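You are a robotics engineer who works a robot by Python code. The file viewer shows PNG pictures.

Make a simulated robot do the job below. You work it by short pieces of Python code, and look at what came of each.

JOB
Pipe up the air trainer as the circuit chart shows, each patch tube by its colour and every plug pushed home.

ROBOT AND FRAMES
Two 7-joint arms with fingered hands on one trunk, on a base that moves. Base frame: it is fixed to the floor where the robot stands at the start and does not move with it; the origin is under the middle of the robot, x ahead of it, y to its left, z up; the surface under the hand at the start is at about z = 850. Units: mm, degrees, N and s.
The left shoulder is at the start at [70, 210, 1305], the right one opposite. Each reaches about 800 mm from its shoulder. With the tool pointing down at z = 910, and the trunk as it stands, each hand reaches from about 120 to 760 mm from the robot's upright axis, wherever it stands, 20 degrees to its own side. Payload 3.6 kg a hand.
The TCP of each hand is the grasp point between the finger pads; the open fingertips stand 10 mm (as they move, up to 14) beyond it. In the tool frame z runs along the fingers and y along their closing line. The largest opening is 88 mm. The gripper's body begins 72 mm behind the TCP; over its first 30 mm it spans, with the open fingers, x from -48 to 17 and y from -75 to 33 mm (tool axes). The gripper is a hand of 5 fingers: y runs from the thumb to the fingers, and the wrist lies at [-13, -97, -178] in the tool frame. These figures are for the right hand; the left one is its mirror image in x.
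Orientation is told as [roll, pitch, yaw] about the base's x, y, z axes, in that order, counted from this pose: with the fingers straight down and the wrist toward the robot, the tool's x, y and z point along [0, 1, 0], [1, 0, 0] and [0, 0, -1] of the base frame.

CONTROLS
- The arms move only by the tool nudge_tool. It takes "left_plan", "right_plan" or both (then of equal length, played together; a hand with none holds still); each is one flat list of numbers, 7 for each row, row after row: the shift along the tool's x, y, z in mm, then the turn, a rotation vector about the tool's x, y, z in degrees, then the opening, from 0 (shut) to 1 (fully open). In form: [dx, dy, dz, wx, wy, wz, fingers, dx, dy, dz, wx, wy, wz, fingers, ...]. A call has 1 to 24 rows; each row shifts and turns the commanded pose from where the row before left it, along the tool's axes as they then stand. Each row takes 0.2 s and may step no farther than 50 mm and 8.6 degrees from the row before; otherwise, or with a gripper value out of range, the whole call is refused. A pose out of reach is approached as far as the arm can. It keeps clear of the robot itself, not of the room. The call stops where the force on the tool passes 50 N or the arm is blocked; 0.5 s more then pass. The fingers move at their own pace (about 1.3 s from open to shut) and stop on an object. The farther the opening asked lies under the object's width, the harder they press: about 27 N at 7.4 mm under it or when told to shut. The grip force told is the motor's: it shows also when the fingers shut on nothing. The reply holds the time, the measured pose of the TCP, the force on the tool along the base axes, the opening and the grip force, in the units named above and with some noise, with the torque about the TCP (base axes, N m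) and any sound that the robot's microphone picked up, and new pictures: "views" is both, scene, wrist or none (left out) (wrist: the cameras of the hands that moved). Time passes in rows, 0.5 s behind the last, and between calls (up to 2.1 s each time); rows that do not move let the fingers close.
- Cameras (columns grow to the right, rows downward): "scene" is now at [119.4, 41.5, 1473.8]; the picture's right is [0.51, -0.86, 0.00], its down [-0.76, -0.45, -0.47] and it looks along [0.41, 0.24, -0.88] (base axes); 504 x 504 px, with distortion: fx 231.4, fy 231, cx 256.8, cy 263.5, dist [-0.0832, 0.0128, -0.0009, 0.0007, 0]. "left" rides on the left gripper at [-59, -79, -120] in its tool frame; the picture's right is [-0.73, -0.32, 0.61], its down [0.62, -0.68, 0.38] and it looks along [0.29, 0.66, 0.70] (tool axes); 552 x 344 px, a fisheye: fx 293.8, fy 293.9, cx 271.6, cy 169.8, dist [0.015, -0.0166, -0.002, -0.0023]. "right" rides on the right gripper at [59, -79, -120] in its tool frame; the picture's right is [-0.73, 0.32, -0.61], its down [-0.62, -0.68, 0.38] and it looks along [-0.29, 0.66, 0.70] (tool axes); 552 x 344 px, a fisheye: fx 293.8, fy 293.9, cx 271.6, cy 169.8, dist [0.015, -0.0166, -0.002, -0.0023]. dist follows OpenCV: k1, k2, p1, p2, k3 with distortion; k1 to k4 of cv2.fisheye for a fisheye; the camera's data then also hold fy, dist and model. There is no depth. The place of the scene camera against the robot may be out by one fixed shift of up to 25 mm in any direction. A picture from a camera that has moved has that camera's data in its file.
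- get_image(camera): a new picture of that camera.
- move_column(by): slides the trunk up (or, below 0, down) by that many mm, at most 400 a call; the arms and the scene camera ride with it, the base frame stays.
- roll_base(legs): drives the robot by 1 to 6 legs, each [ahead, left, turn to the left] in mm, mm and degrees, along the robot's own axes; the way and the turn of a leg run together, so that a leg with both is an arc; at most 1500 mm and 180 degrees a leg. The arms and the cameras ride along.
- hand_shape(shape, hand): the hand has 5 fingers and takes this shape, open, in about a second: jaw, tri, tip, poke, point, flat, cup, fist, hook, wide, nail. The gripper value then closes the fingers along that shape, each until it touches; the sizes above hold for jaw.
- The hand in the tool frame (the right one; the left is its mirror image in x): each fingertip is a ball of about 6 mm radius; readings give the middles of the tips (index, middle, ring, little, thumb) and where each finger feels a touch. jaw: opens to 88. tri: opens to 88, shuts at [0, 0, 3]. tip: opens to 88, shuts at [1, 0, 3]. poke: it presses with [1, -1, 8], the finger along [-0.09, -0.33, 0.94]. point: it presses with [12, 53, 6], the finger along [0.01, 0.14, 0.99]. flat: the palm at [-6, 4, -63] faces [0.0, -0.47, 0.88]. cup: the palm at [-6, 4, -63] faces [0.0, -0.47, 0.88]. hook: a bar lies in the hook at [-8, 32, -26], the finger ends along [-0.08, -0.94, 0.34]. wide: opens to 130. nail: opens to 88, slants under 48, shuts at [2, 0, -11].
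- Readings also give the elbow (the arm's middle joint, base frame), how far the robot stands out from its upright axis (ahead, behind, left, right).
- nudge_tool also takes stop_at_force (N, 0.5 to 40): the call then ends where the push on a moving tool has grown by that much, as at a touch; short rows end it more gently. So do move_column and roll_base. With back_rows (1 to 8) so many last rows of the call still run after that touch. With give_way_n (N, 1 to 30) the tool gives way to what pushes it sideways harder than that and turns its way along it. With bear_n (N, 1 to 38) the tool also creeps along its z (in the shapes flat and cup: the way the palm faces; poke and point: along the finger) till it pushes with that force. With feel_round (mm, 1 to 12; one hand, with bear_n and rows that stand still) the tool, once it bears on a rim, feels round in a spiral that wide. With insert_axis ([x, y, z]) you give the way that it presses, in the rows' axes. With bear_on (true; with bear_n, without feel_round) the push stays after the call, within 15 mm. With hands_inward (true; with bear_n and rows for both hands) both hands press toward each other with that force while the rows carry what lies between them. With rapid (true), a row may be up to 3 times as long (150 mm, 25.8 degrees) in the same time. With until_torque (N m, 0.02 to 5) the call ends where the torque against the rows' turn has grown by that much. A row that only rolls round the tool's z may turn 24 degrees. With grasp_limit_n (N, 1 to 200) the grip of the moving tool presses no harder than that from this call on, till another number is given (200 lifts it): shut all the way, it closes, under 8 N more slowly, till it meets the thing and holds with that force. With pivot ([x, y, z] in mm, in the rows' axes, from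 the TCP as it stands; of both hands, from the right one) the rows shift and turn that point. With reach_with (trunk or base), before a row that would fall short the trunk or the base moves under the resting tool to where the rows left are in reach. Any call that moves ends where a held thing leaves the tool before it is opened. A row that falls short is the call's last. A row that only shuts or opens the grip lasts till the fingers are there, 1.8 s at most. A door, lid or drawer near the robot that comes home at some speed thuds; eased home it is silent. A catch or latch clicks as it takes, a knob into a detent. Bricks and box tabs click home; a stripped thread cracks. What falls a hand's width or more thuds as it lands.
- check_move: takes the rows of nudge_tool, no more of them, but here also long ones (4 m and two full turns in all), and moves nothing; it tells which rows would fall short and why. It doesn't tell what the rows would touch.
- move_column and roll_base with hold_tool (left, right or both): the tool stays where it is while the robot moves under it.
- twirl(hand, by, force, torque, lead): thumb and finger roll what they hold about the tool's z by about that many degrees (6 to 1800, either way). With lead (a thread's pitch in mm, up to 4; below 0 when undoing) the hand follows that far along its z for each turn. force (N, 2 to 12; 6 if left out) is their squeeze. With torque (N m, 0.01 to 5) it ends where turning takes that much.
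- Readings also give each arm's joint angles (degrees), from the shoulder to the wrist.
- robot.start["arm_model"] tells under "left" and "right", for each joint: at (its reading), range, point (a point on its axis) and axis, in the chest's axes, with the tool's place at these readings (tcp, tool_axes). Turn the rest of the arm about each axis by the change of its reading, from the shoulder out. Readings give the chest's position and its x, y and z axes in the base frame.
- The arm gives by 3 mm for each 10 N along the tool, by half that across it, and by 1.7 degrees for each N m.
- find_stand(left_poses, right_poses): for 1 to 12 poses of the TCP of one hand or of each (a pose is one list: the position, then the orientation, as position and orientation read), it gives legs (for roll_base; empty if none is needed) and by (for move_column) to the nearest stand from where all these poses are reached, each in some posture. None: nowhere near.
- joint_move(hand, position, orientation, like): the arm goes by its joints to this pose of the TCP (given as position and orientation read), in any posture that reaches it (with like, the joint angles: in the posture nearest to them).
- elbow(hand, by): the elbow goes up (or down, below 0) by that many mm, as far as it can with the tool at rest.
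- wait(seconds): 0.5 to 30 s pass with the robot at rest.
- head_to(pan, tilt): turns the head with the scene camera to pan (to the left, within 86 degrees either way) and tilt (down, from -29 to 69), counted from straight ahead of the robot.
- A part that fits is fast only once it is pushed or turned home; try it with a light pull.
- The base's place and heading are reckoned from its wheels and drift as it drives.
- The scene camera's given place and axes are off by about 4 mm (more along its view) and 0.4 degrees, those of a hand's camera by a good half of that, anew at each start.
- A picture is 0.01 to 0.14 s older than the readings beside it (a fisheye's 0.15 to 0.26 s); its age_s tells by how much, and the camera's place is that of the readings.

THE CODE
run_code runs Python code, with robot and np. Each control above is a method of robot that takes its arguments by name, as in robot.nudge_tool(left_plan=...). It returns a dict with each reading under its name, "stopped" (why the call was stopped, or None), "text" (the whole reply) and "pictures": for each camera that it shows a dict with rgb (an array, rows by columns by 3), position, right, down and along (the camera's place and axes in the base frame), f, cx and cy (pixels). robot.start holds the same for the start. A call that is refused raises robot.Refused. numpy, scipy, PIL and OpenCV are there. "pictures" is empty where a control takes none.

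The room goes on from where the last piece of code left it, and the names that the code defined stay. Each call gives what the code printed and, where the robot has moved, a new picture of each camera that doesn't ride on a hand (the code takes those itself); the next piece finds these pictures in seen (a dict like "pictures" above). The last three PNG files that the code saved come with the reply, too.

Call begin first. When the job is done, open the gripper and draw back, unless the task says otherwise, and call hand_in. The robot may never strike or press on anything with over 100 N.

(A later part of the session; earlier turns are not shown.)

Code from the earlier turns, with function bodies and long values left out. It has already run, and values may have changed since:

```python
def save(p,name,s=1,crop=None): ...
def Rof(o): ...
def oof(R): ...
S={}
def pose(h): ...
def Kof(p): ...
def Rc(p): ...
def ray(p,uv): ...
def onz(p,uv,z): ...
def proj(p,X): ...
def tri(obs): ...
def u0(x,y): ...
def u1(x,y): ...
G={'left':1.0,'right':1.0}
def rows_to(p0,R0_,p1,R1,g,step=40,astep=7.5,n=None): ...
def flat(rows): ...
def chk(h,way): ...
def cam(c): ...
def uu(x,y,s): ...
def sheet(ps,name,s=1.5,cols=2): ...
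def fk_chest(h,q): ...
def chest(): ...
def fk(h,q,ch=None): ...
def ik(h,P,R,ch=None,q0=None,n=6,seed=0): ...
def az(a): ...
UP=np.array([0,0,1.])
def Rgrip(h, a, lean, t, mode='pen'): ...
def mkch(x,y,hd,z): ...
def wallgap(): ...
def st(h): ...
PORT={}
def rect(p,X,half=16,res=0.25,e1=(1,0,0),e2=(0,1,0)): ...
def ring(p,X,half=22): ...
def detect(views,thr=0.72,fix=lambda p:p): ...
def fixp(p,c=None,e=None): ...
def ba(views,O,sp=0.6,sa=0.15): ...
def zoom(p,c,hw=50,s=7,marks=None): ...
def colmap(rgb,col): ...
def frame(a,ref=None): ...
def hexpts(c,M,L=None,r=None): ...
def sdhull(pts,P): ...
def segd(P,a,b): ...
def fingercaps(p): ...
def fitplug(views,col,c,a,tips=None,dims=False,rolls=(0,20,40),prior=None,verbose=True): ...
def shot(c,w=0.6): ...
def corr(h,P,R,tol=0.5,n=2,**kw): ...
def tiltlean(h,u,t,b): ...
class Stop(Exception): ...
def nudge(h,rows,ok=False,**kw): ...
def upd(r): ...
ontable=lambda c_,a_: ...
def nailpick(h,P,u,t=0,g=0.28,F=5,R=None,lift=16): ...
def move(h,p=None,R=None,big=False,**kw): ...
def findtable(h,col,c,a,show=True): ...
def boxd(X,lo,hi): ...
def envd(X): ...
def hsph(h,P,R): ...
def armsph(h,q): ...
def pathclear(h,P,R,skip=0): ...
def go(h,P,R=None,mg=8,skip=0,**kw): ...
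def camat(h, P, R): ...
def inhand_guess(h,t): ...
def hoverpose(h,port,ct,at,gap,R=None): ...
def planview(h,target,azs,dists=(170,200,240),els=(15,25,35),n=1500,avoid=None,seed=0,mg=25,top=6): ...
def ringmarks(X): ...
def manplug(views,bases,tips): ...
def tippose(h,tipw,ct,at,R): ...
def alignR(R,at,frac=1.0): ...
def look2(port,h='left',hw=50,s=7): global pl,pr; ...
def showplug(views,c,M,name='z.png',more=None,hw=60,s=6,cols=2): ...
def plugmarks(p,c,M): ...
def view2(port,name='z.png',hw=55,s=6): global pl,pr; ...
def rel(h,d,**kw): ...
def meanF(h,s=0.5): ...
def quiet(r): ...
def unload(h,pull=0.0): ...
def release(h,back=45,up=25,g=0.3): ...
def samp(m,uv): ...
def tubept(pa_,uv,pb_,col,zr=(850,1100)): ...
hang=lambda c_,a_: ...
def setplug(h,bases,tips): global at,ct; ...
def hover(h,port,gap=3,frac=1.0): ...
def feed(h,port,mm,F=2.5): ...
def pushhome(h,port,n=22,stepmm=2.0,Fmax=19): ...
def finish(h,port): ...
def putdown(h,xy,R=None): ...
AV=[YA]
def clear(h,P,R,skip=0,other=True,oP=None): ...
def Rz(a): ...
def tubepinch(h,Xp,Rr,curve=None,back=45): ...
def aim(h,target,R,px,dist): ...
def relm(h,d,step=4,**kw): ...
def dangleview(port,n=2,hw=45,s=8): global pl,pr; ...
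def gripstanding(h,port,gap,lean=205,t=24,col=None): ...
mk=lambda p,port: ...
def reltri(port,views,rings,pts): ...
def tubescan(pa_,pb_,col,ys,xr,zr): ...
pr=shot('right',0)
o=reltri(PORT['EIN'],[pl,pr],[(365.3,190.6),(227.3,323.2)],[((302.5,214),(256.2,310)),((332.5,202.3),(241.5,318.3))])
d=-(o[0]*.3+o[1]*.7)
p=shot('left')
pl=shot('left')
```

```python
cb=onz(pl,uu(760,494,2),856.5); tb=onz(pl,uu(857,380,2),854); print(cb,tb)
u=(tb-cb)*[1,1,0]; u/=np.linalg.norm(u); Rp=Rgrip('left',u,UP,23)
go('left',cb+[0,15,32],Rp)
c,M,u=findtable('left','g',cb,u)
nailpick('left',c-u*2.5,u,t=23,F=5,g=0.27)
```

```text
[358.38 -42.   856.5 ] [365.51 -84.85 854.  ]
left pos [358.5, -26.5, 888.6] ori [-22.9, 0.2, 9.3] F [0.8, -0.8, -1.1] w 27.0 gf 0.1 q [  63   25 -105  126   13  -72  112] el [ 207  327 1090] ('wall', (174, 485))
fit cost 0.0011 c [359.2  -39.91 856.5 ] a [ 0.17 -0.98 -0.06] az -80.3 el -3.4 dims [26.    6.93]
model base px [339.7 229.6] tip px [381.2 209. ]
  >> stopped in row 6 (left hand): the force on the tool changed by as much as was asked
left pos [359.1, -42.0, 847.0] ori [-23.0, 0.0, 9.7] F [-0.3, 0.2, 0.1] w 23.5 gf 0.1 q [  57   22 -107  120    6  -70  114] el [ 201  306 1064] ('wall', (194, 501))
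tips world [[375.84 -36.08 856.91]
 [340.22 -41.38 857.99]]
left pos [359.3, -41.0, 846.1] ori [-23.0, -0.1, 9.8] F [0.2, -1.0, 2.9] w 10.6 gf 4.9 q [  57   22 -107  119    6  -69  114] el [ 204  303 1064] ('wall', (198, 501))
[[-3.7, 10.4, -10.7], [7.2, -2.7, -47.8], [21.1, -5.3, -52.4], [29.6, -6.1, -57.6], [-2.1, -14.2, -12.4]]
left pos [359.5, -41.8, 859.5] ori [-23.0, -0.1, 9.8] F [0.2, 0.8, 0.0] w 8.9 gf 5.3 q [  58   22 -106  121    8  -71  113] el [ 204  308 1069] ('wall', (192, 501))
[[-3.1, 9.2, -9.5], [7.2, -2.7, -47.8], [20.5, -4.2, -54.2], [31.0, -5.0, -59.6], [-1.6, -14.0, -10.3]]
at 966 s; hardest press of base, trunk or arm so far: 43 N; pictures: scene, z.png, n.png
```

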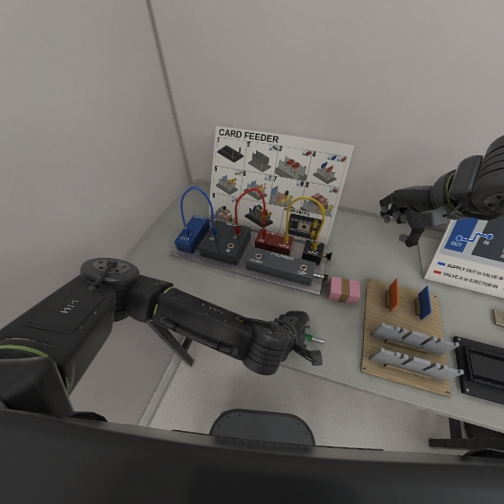

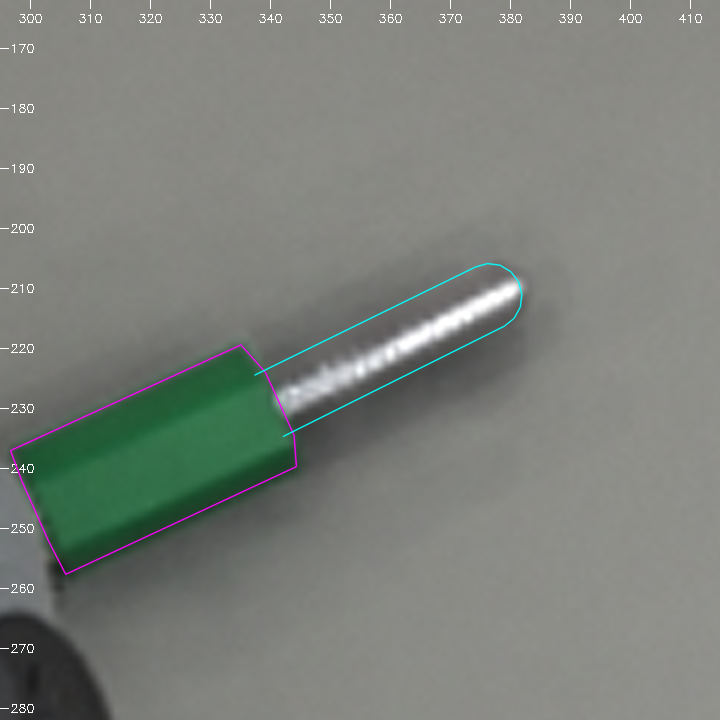

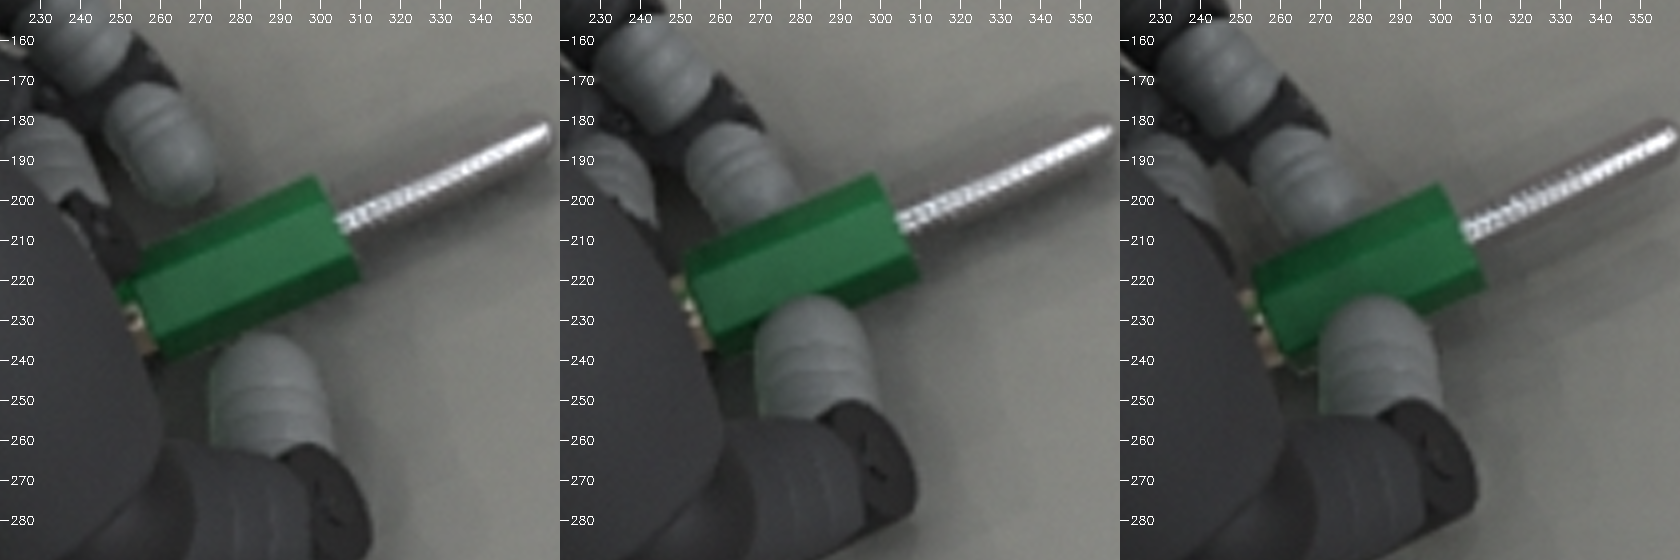

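```python
move('left',d=[0,0,16],step=8)
for P,o in [([395,-35,890],[-8,0,-40]),([425,-30,920],[25,0,-70]),([460,-20,955],[63,0,-80])]:
    go('left',P,o,step=10,astep=5)
ct,at=inhand_guess('left',26); ct=ct+at*1
P,R=hoverpose('left',PORT['UP'],ct,at,12,Rof([64,0,-76])); go('left',P+[0,0,4],R,step=10); move('left',P,R)
VW=planview('right',PORT['UP']+[0,0,20],(262,300),dists=(190,260),els=(16,30),mg=35,n=3000)
save(shot('left'),'l.png',2)
```

```text
left pos [357.7, -41.3, 875.0] ori [-23.0, -0.1, 9.8] F [0.1, 0.7, -0.1] w 8.9 gf 5.3 q [  59   22 -104  124   10  -73  112] el [ 207  310 1075] ('wall', (191, 501))
left pos [398.7, -35.9, 891.8] ori [-8.3, 0.0, -39.8] F [0.0, -0.3, 0.1] w 8.4 gf 4.4 q [  89   16 -120  111   44  -32   65] el [ 264  297 1207] ('wall', (211, 479))
left pos [422.4, -27.9, 918.7] ori [25.0, 0.2, -70.0] F [-0.7, -0.3, 0.4] w 8.4 gf 5.6 q [  93   13 -122  116   27  -38   40] el [ 272  292 1234] ('wall', (217, 493))
left pos [459.5, -21.3, 955.0] ori [62.8, -0.1, -80.3] F [-0.5, 0.0, 0.9] w 8.3 gf 4.5 q [  84   17 -123  119  -16  -54   35] el [ 261  304 1188] ('wall', (204, 479))
left pos [538.9, 28.0, 961.6] ori [64.2, 0.2, -75.8] F [-0.2, -0.4, 0.4] w 6.4 gf 5.1 q [  88   18 -122  107  -14  -43   39] el [ 259  309 1203] ('wall', (199, 454))
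left pos [536.1, 28.0, 958.1] ori [64.2, 0.2, -75.8] F [0.3, 0.1, -0.9] w 6.4 gf 5.0 q [  87   19 -122  106  -15  -43   39] el [ 256  312 1198] ('wall', (195, 453))
0 [614. -51. 965.] [-17. -28.  81.] (263, 28, 201) clear 40 arm 106 jm 20 [  84.   59. -112.  100. -144.   -3. -152.]
1 [621. -48. 981.] [-24. -38.  87.] (266, 24, 201) clear 38 arm 96 jm 14 [  68.   61.  -92.   98. -148.  -11. -158.]
2 [655. -14. 939.] [  1. -31.  88.] (292, 24, 201) clear 37 arm 51 jm 13 [  89.   33. -134.   57. -150.  -49. -119.]
3 [ 595.  -37. 1003.] [-22. -47.  92.] (262, 25, 208) clear 45 arm 93 jm 16 [  69.   62.  -95.   98. -146.  -23. -156.]
4 [591. -34. 991.] [-16. -45.  91.] (263, 24, 208) clear 42 arm 95 jm 19 [  80.   59. -109.   95. -143.  -27. -153.]
5 [631. -42. 944.] [-11. -27.  92.] (279, 24, 210) clear 37 arm 58 jm 11 [  97.   44. -136.   79. -149.  -32. -135.]
at 979 s; hardest press of base, trunk or arm so far: 43 N; pictures: scene, l.png
```

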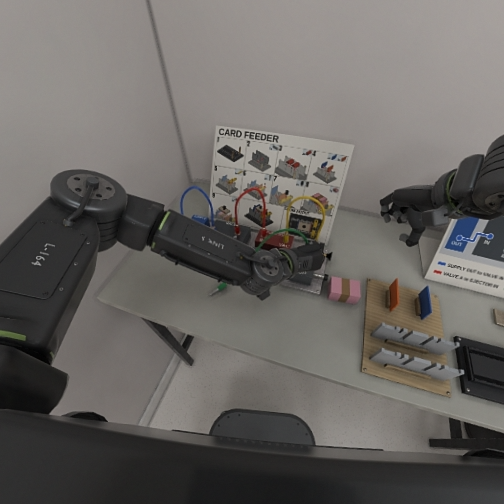

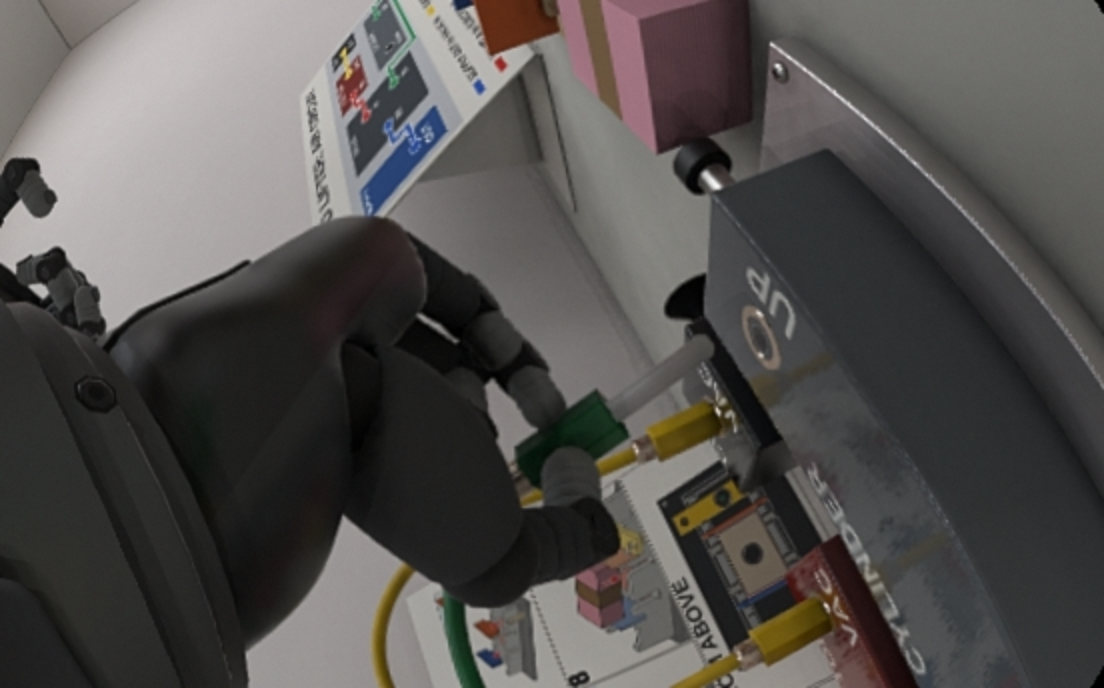

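```python
st('left'); st('right')
P,R=VW[0]; P=P+np.array([0,-15,5])
print(pathclear('right',P,R,0))
mid=np.array([590,-90,1060])
try:
    go('right',mid,R,step=30)
    go('right',P,R,step=15)
    look2(PORT['UP'],hw=60,s=6)
except Exception as e: print('ERR',e)
st('left')
```

```text
left pos [536.3, 27.9, 957.6] ori [64.2, 0.2, -75.8] F [0.3, 0.4, -1.1] w 6.8 gf 4.9 q [  87   19 -122  106  -15  -43   39] el [ 256  312 1198] ('wall', (195, 453))
right pos [510.6, -119.4, 1110.7] ori [-4.8, 0.1, 40.0] F [0.2, -1.0, 0.3] w 35.2 gf 0.0 q [ 132   64 -125  131 -105   59 -130] el [ 357 -463 1320] 
{'table': 111.9966390788818, 'trainer': 90.94303429103637, 'card': 108.82939181252193, 'wall': 659.3563408360964, 'back': 194.17514600534452, 'pink': 75.21344620844104, 'board': 34.34563321790606, 'chart': 80.8154283445592, 'other': 75.80890400329159, 'tubes': 59.18205349042809}
right pos [589.2, -89.5, 1059.6] ori [-16.7, -28.4, 80.6] F [0.3, 0.4, -0.3] w 35.2 gf 0.1 q [ 125   65 -145  114 -141   -6 -142] el [ 365 -461 1291] 
right pos [615.0, -66.8, 970.4] ori [-17.1, -28.0, 80.4] F [-0.8, 0.4, -0.2] w 35.2 gf 0.0 q [  89   62 -116  102 -140   -5 -154] el [ 393 -439 1217] 
model base px [307.6 205.7] tip px [360.4 181.5]
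model base px [138.2  60.9] tip px [108.7  86.9]
left pos [537.3, 28.9, 956.4] ori [64.2, 0.2, -75.8] F [-0.7, 0.5, -0.6] w 7.4 gf 5.1 q [  87   19 -122  106  -15  -43   39] el [ 256  312 1198] ('wall', (195, 453))
at 984 s; hardest press of base, trunk or arm so far: 43 N; pictures: scene, z.png
```

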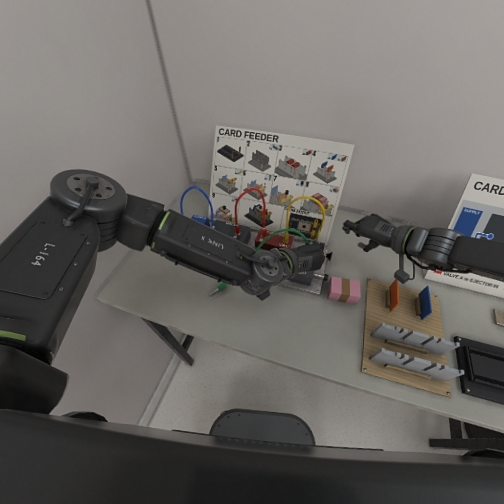

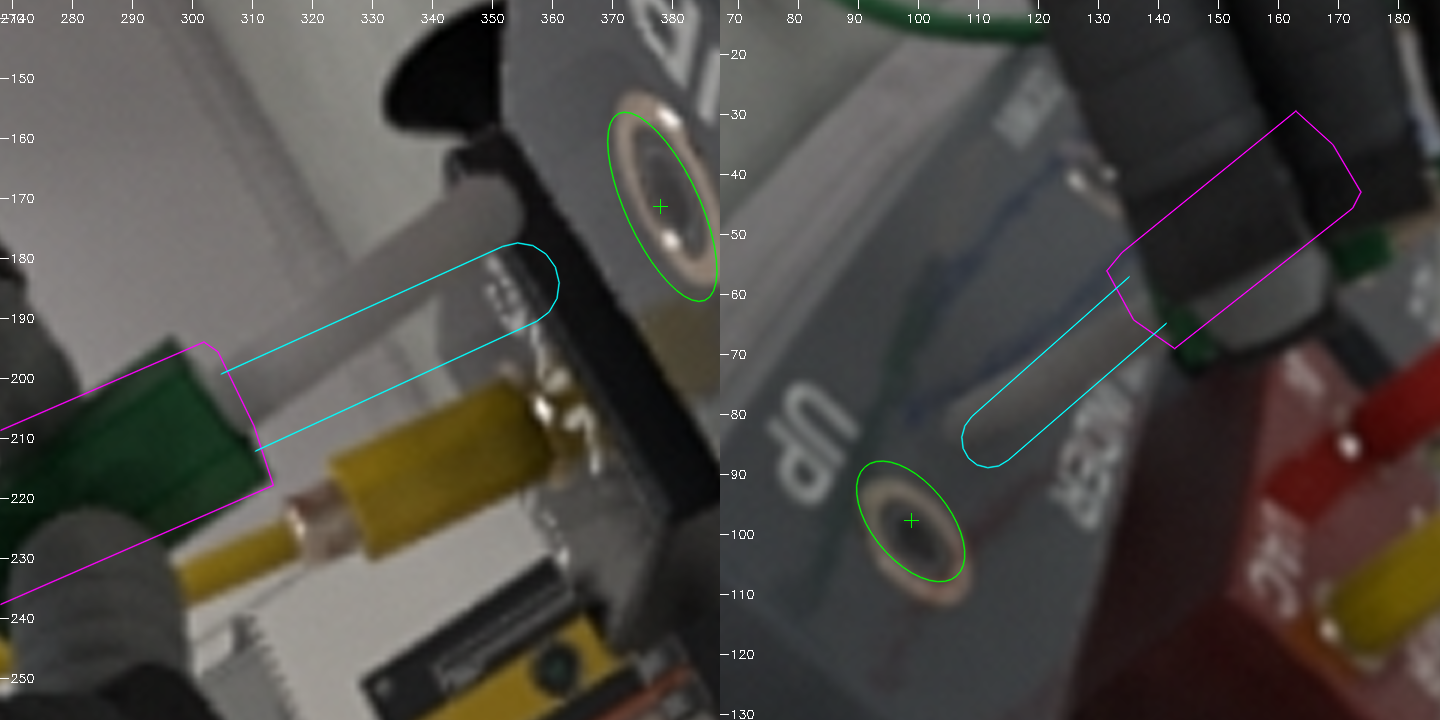

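```python
o=reltri(PORT['UP'],[pl,pr],[(379.3,168.7),(99.5,101)],[((306.3,201.5),(138.5,63)),((352.5,169.5),(106.2,84.3))])
d=o[1]-o[0]; print(d,np.linalg.norm(d))
setplug('left',[(306.3,201.5),(138.5,63)],[(352.5,169.5),(106.2,84.3)])
P,R=pose('left'); print(R@at, P+R@(ct+43*at)-PORT['UP'])
for fr in (.5,.8,1): 
    Rn=alignR(R,at,fr); print(fr,oof(Rn),{k:round(v) for k,v in clear('left',tippose('left',PORT['UP']+[0,0,-30],ct,at,Rn),Rn,1).items()})
```

```text
rel [-1.74 -0.12 42.39] [0.1, 0.1]
rel [-6.03 -3.64 15.19] [0.2, 0.2]
[ -4.29  -3.52 -27.19] 27.75498793394716
base [526.97  26.3  942.69] [0.3, 0.3] tip [522.56  22.94 915.22] [0.8, 0.8] len 28.0 a [-0.16 -0.12 -0.98] tilt 11.4
in tool [-2.58 -1.18 -7.55] [-0.96  0.08  0.26] t=15.2
[-0.16 -0.12 -0.98] [-4.3  -5.   13.91]
0.5 [ 69.45   2.43 -75.68] {'table': 27, 'trainer': 4, 'card': 144, 'wall': 447, 'back': 287, 'pink': 42, 'board': 112, 'chart': 327, 'other': 93, 'tubes': 60}
0.8 [ 72.61   3.77 -75.51] {'table': 22, 'trainer': 3, 'card': 145, 'wall': 451, 'back': 291, 'pink': 39, 'board': 109, 'chart': 326, 'other': 95, 'tubes': 62}
1 [ 74.73   4.65 -75.35] {'table': 19, 'trainer': 2, 'card': 146, 'wall': 453, 'back': 293, 'pink': 36, 'board': 108, 'chart': 326, 'other': 96, 'tubes': 64}
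at 984 s; hardest press of base, trunk or arm so far: 43 N; pictures: none, as the robot has not moved
```

```python
P,R=pose('left')
at=R.T@(d/np.linalg.norm(d)); ct=R.T@(PORT['UP']+o[1]-P)-43*at
hover('left',PORT['UP'],4,frac=0.6)
look2(PORT['UP'],hw=45,s=8)
```

```text
hover [539.52  29.42 946.81] [ 70.47   3.13 -75.62]
left pos [539.9, 29.6, 947.0] ori [70.7, 3.2, -75.3] F [0.1, -0.9, 0.0] w 7.3 gf 4.6 q [  84   17 -122  105  -21  -48   36] el [ 259  307 1179] ('wall', (201, 459))
model base px [301.2 207. ] tip px [350.7 173.1]
model base px [133.6  70.3] tip px [103.1  94.6]
at 988 s; hardest press of base, trunk or arm so far: 43 N; pictures: scene, z.png
```

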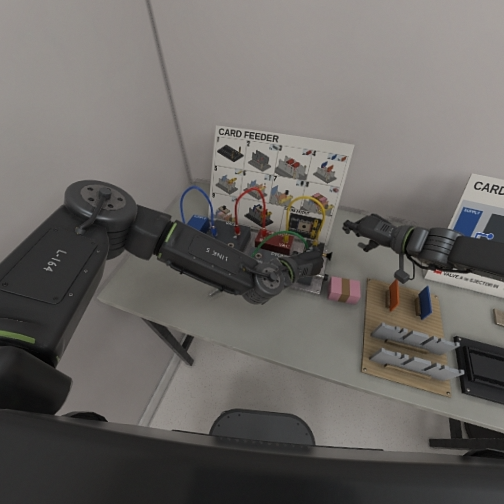

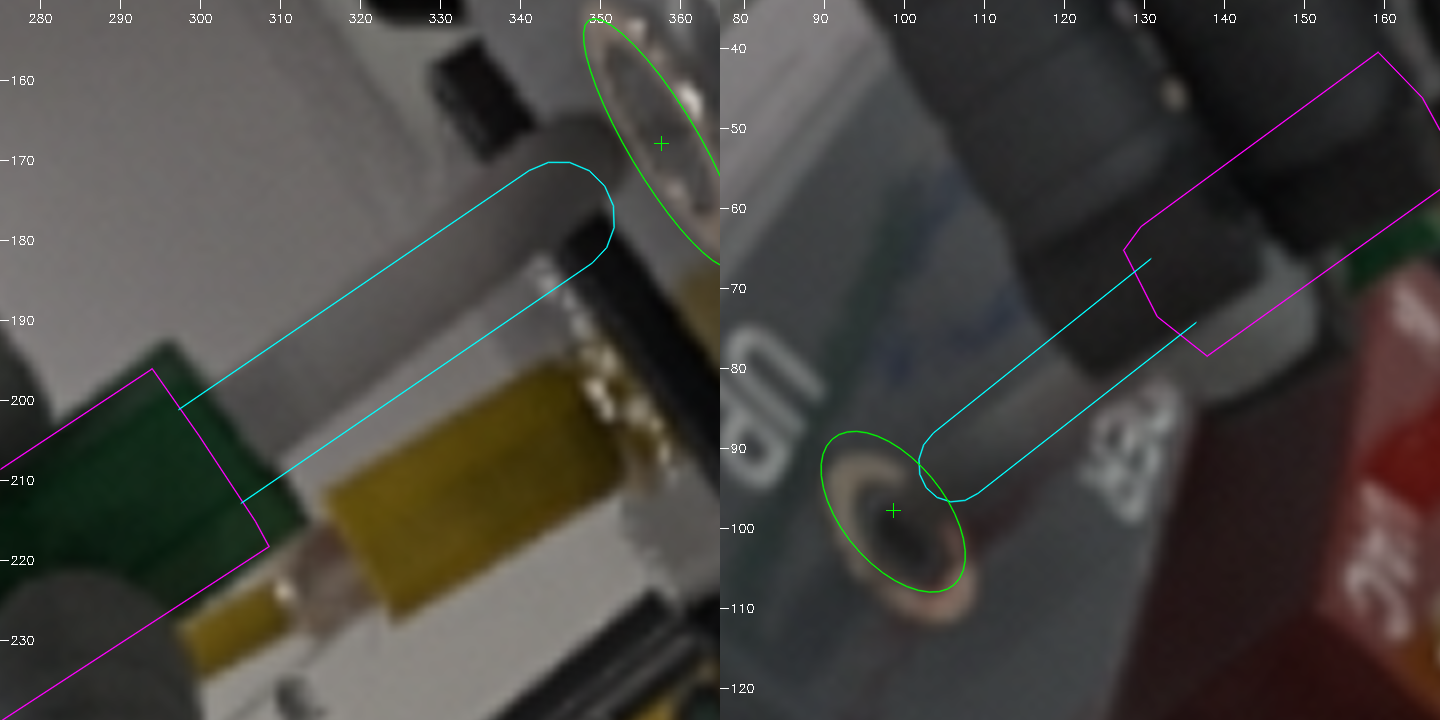

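```python
o=reltri(PORT['UP'],[pl,pr],[(357.8,166.7),(99.5,101.2)],[((351.6,168),(102.8,94))])
t=o[0]
P,R=pose('left'); print(R@at)
c=np.r_[-t[:2]+(R@at)[:2]*(-t[2])*-0*1,0]
print('corr',c)
if np.linalg.norm(c)<5:
    rel('left',c); P2,R=pose('left')
    ct=R.T@(PORT['UP']+t+c-P2)-43*at
    view2(PORT['UP'],hw=45,s=8)
```

```text
rel [-2.56  0.4   4.69] [1.1, 1.1]
[-0.06 -0.05 -1.  ]
corr [ 2.56 -0.4   0.  ]
at 989 s; hardest press of base, trunk or arm so far: 43 N; pictures: scene, z.png
```

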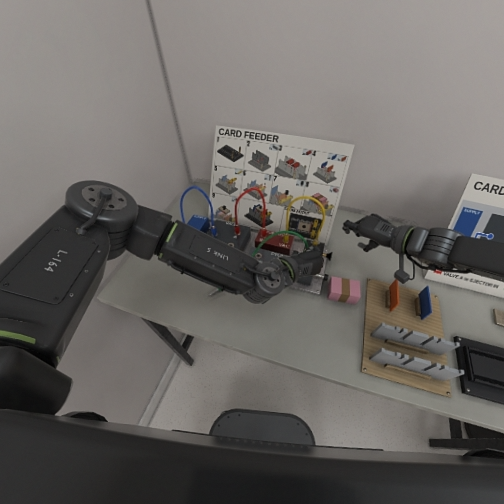

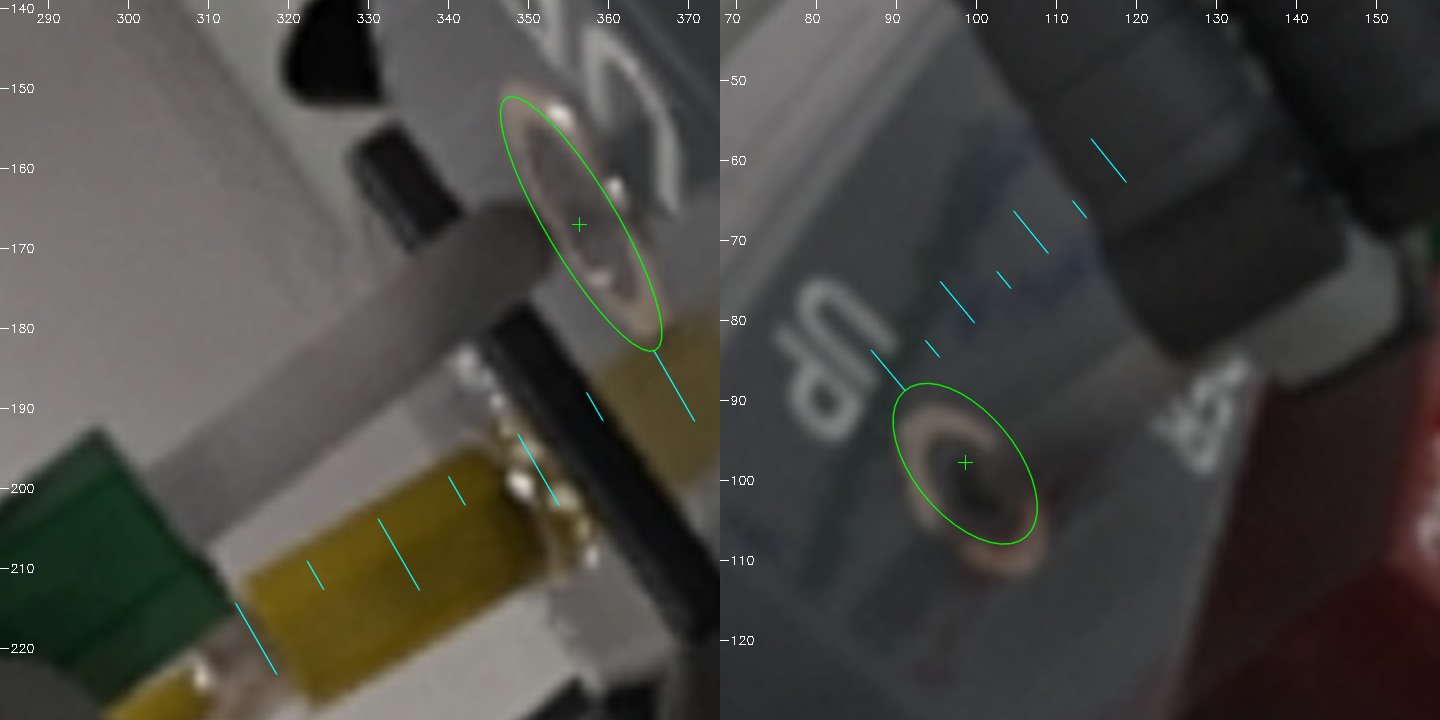

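```python
feed('left',PORT['UP'],16)
view2(PORT['UP'],hw=55,s=6); st('left')
```

```text
>> stopped in row 7 (left hand): the force on the tool changed by as much as was asked
fed; tip depth 4.4 F [-0.22 -0.27 -0.5 ] w 7.4 stop
left pos [541.0, 28.6, 937.1] ori [70.7, 3.2, -75.3] F [-0.3, -0.9, 0.1] w 7.4 gf 5.3 q [  82   17 -122  103  -22  -47   36] el [ 257  302 1168] ('wall', (205, 460))
at 993 s; hardest press of base, trunk or arm so far: 43 N; pictures: scene, z.png
```

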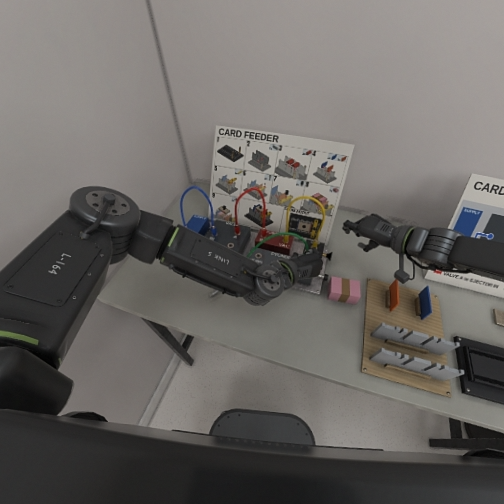

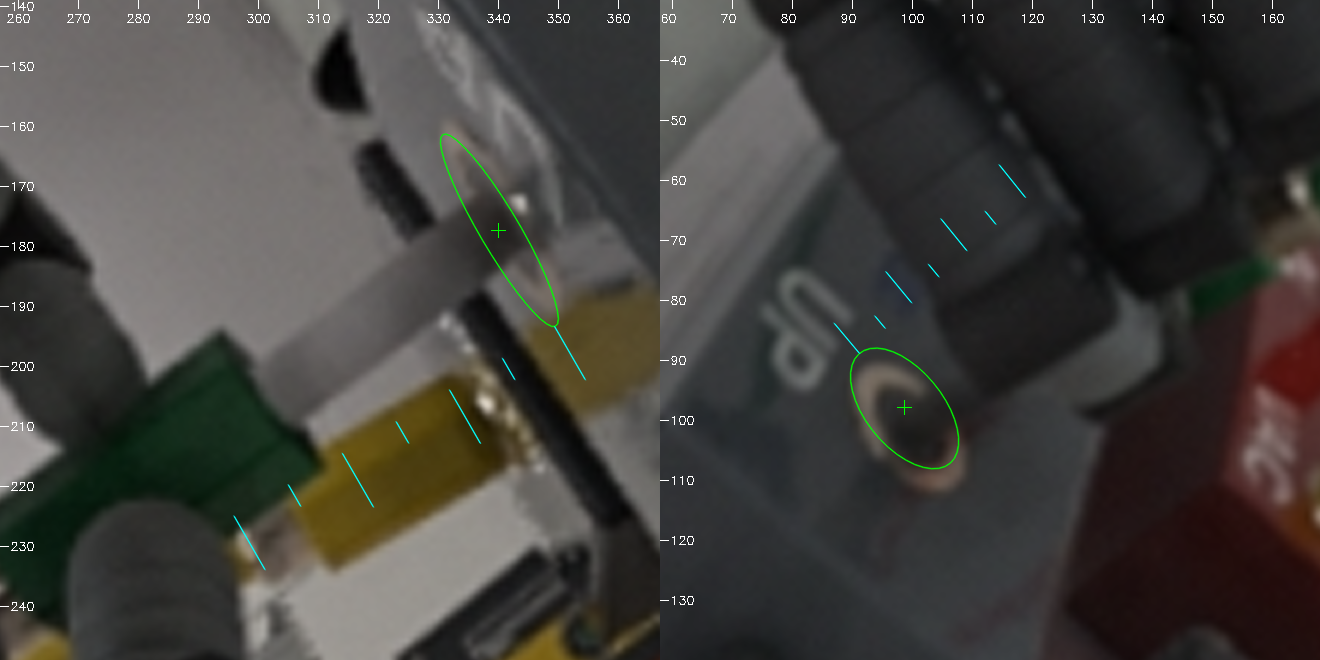

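```python
feed('left',PORT['UP'],9,F=3.5)
view2(PORT['UP'],hw=55,s=6); st('left'); print(S['left_fingertips'],S.get('left_touch'))
```

```text
>> stopped in row 4 (left hand): the force on the tool changed by as much as was asked
fed; tip depth 6.5 F [-0.1   0.19 -0.42] w 7.9 stop
left pos [541.8, 28.2, 934.8] ori [70.8, 3.2, -75.2] F [-1.3, 0.7, 0.0] w 7.9 gf 4.9 q [  82   17 -122  103  -23  -47   36] el [ 261  304 1170] ('wall', (204, 460))
[[-2.9, 7.5, -11.1], [7.2, -2.7, -47.8], [20.5, -4.2, -54.2], [31.0, -5.0, -59.6], [-3.0, -12.2, -11.5]] [[-3.5, 3.7, -8.3], None, None, None, [-1.2, -9.0, -6.0]]
at 995 s; hardest press of base, trunk or arm so far: 43 N; pictures: scene, z.png
```

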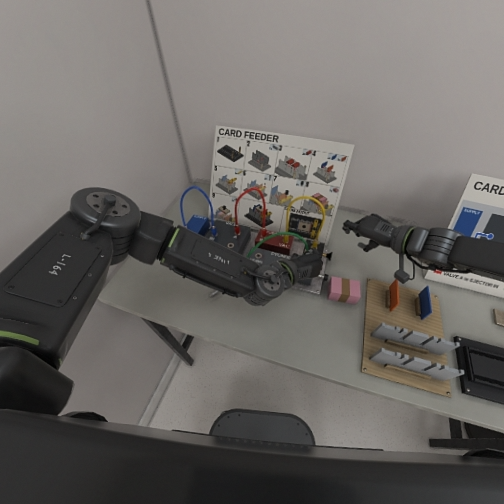

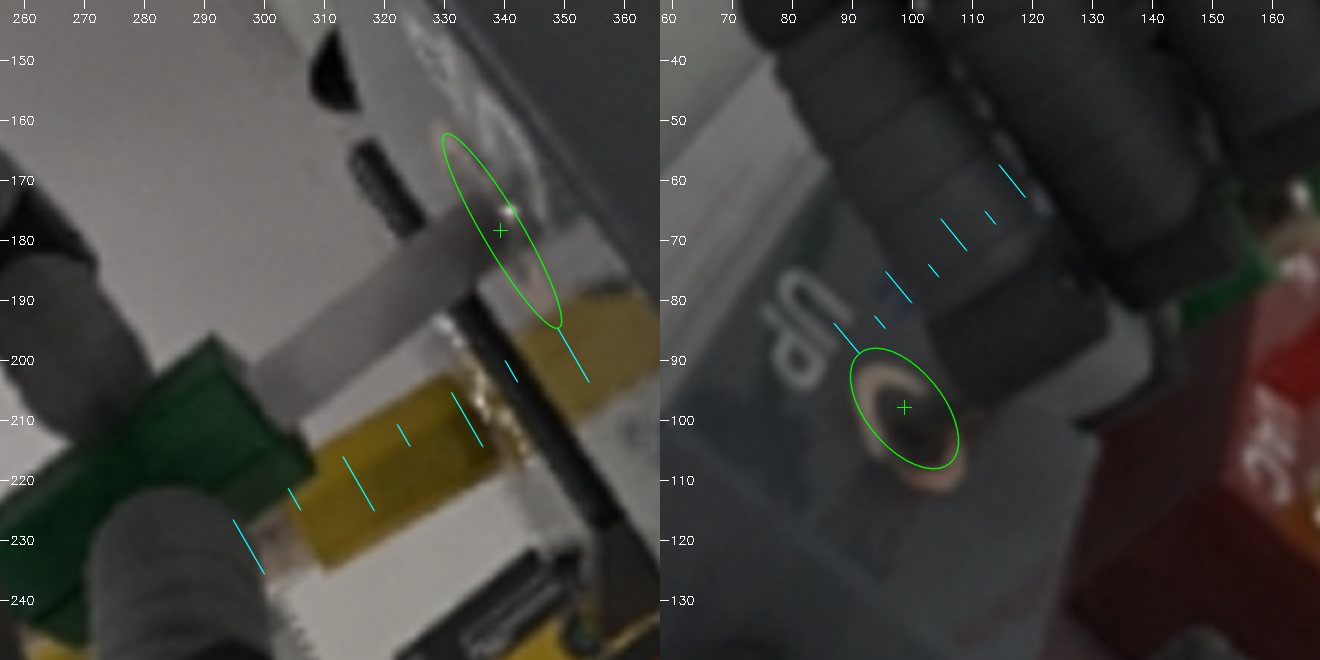

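```python
def axis2(views,lines):
    ns=[]
    for p,(a,b) in zip(views,lines):
        n=np.cross(ray(p,a),ray(p,b)); n/=np.linalg.norm(n); ns.append(n); print('n',n,'tilt',np.degrees(np.arcsin(n[2])))
    a=np.cross(*ns); a/=np.linalg.norm(a); return a*np.sign(a[2])
a=axis2([pl,pr],[((302,205.5),(339,177.5)),((99.5,101.2),(164,66))]); print(a)
P,R=pose('left'); print(P+R@np.array([-2.4,-2.6,-7])-PORT['UP'])
sheet([zoom(pl,(280,215),90,4,[(proj(pl,[PORT['UP']+UP*z for z in(0,70)]),(0,255,255))])[0],zoom(pr,(140,90),90,4,[(proj(pr,[PORT['UP']+UP*z for z in(0,70)]),(0,255,255))])[0]],'z.png',1)
```

```text
n [ 0.3   0.95 -0.11] tilt -6.577602898236496
n [ 0.95 -0.23 -0.19] tilt -10.923655906707392
[0.21 0.05 0.98]
[ 7.13  0.88 33.67]
at 995 s; hardest press of base, trunk or arm so far: 43 N; pictures: z.png
```

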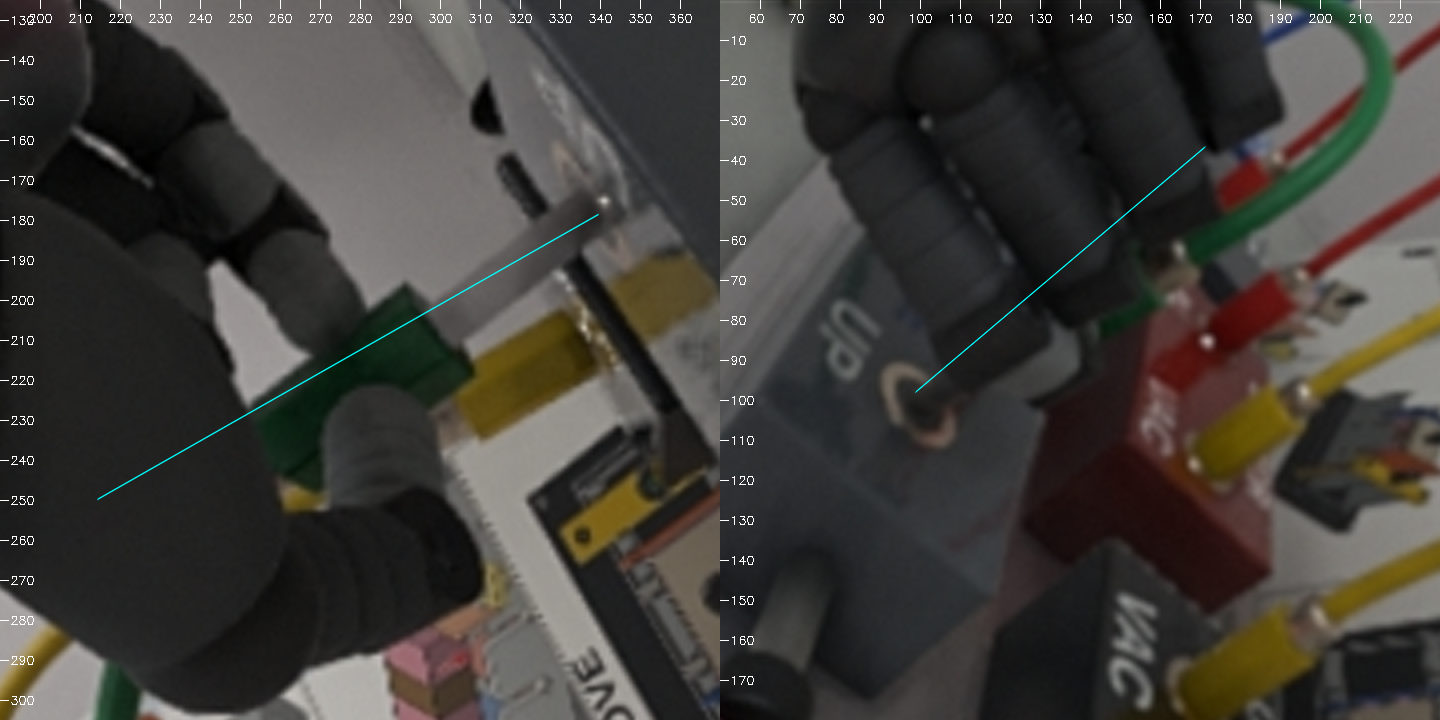

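```python
relm('left',[-6.5,-1.5,-0.5],step=1.5,stop_at_force=3); print(meanF('left'))
i1=view2(PORT['UP'],name=None,hw=55,s=6)
feed('left',PORT['UP'],8,F=3)
i2=view2(PORT['UP'],name=None,hw=55,s=6); sheet(i1+i2,'z.png',1); st('left')
```

```text
[ 0.46  0.16 -0.33]
  >> stopped in row 4 (left hand): the force on the tool changed by as much as was asked
fed; tip depth 10.4 F [-1.44 -0.83 -0.77] w 7.4 stop
left pos [535.9, 27.3, 930.8] ori [70.7, 3.2, -75.2] F [-1.2, -0.4, -1.0] w 7.4 gf 5.0 q [  80   17 -122  103  -24  -48   36] el [ 256  303 1166] ('wall', (204, 461))
at 1000 s; hardest press of base, trunk or arm so far: 43 N; pictures: scene, z.png
```

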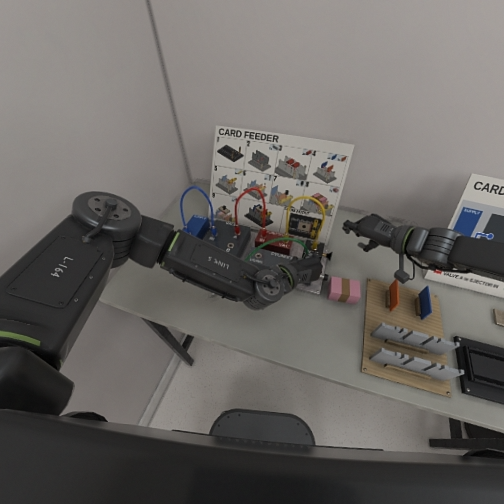

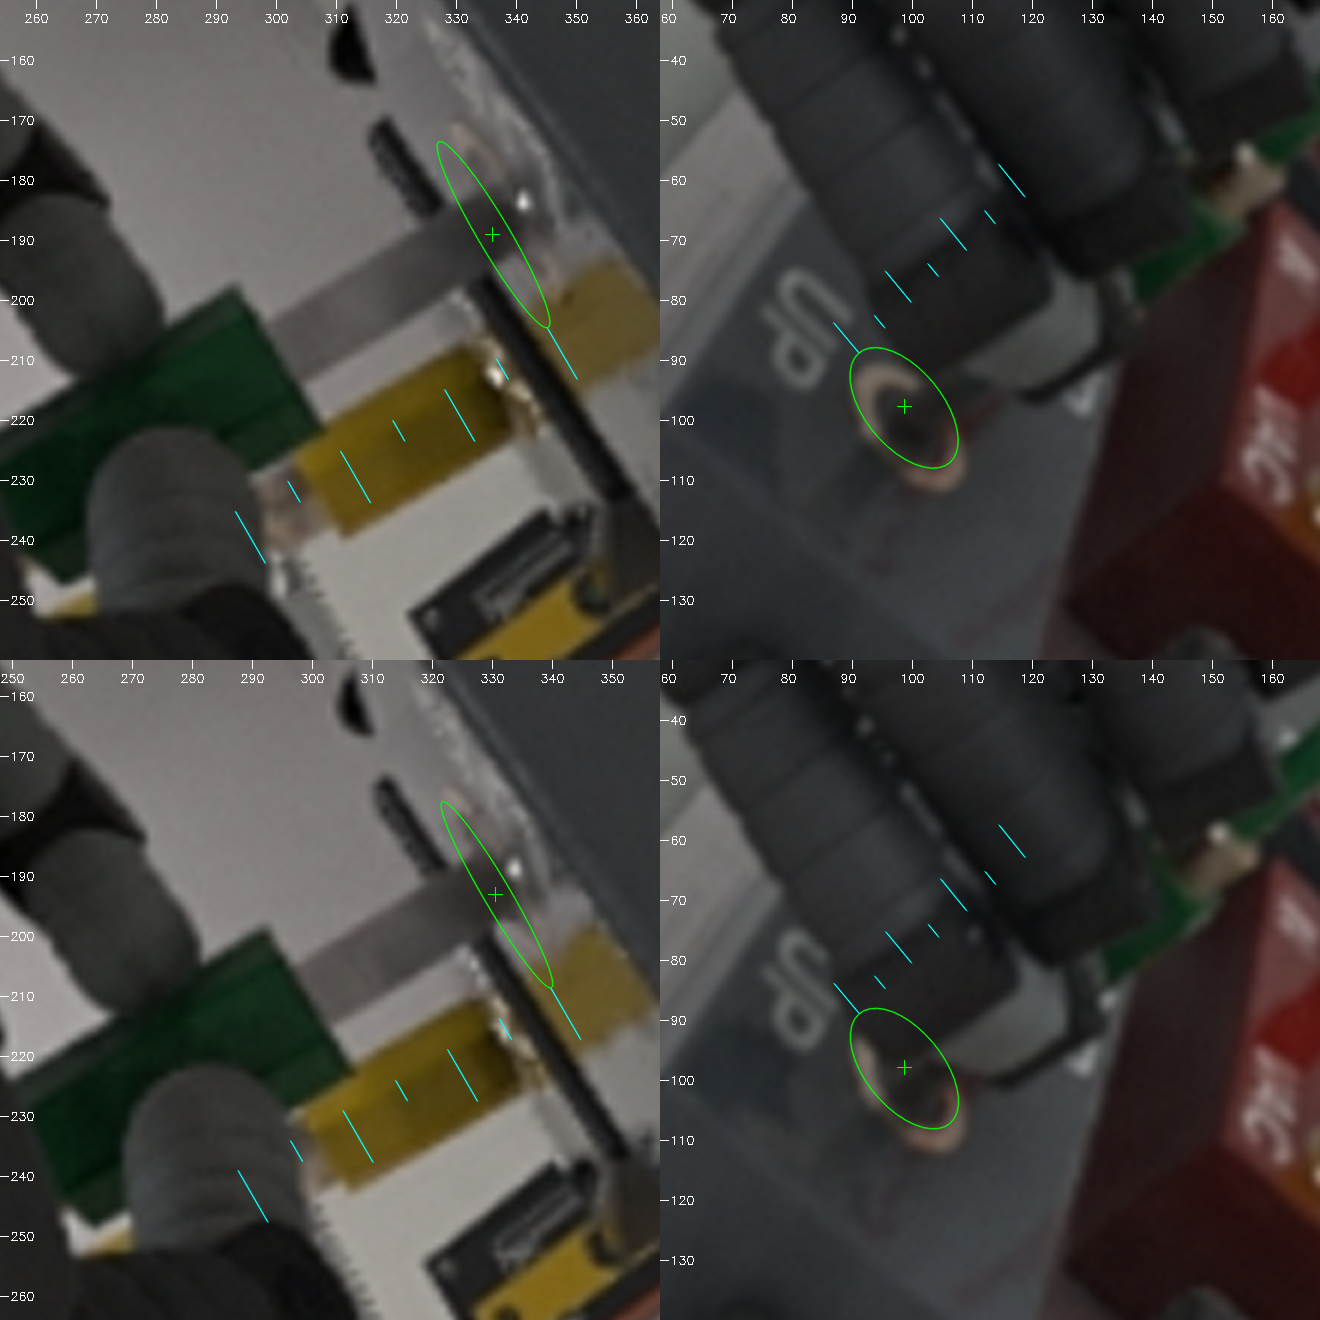

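```python
P,R=pose('left'); print({k:round(v) for k,v in clear('left',P-UP*20,R,1).items()})
nudge('left',[[0]*6+[0]]*3,grasp_limit_n=20); print(meanF('left'),S['left_grip_width'],S.get('left_touch'))
sn=pushhome('left',PORT['UP']); print(sn)
view2(PORT['UP'],hw=55,s=6); st('left')
```

```text
{'table': 22, 'trainer': 0, 'card': 144, 'wall': 453, 'back': 291, 'pink': 36, 'board': 107, 'chart': 324, 'other': 94, 'tubes': 63}
[-0.66 -0.19  0.18] 5.8 [[-2.2, 5.1, -6.1], None, None, None, [-3.7, -8.2, -7.5]]
  >> heard: snap
[(930.4, np.float64(3.7)), (929.3, np.float64(5.9)), (926.7, np.float64(5.4)), (924.1, np.float64(4.4)), (921.6, np.float64(7.0)), (921.8, np.float64(9.4)), (920.8, np.float64(11.7)), (918.5, np.float64(13.6)), (915.4, np.float64(10.7)), (913.5, np.float64(10.0)), (910.4, np.float64(9.6)), (908.6, np.float64(9.7)), 'SNAP', 'low'] F [0.43 0.2  9.72] w 5.6 [[-4.0, 5.0, -6.2], None, None, None, [-3.3, -9.0, -6.8]]
True
left pos [535.3, 26.3, 908.6] ori [70.8, 3.1, -75.3] F [0.3, 0.3, 9.6] w 5.6 gf 19.4 q [  77   16 -122  100  -27  -48   36] el [ 255  298 1146] ('wall', (209, 461))
at 1017 s; hardest press of base, trunk or arm so far: 43 N; pictures: scene, z.png
```

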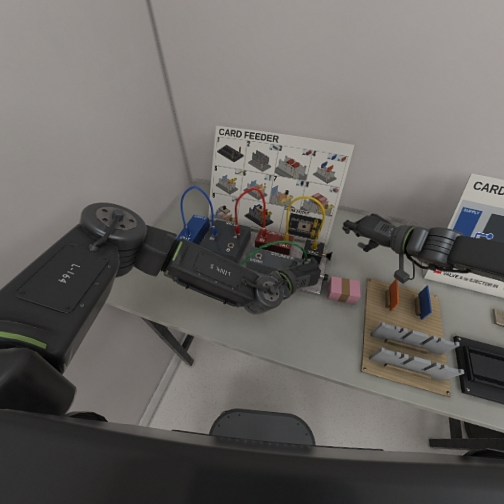

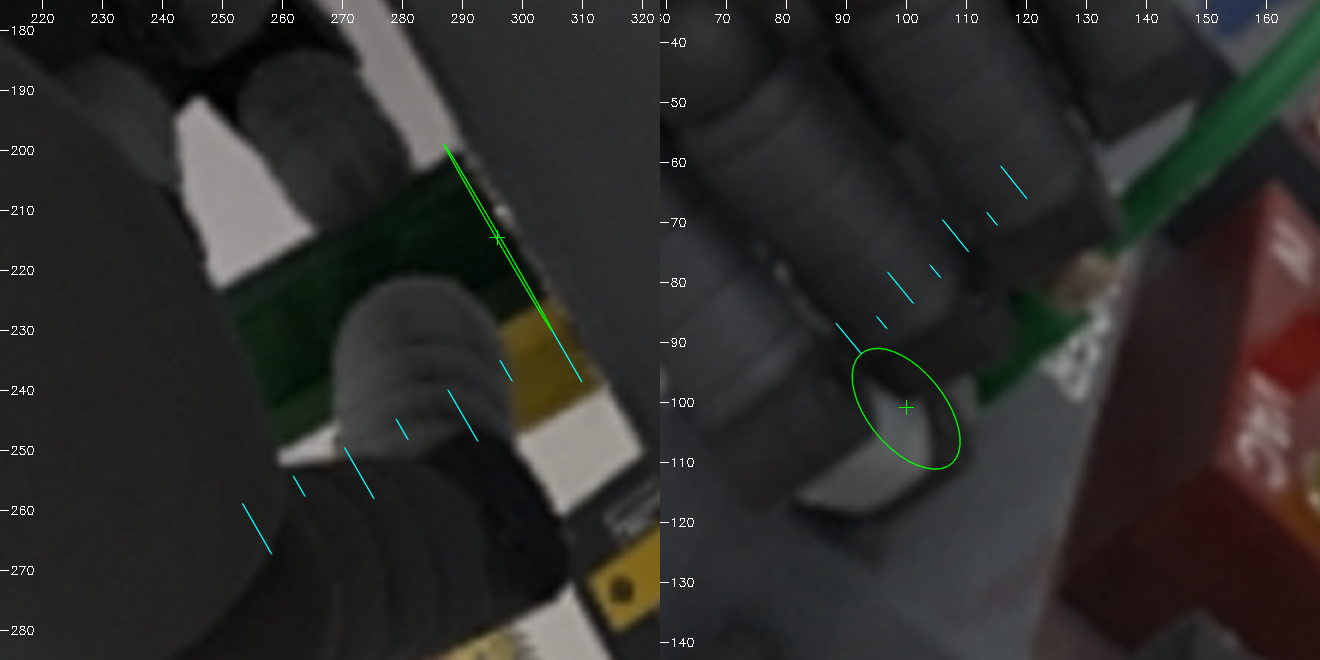

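```python
rel('left',[0,0,-1.5],stop_at_force=8); print(meanF('left'),S['left_position'])
p=shot('left'); i0=zoom(p,(290,215),40,8)[0]
finish('left',PORT['UP'])
p=shot('left'); p2=shot('right',0)
sheet([i0,zoom(p2,proj(p2,PORT['UP']+UP*15),40,8)[0]],'z.png',1); st('left')
```

```text
[ 0.47  0.4  12.31] [533.6, 26.3, 909.4]
unloaded [535.6, 25.6, 911.2] [-0.01 -1.13 -3.92]
left pos [491.2, 13.5, 936.5] ori [70.7, 3.3, -75.2] F [-0.5, 0.6, -0.3] w 27.2 gf 0.0 q [  79   18 -122  112  -23  -56   32] el [ 251  309 1161] ('wall', (198, 469))
left pos [491.2, 13.5, 936.4] ori [70.7, 3.3, -75.3] F [0.5, 0.0, -0.6] w 27.2 gf 0.0 q [  79   18 -122  112  -23  -56   32] el [ 251  309 1161] ('wall', (198, 469))
at 1027 s; hardest press of base, trunk or arm so far: 43 N; pictures: scene, z.png
```

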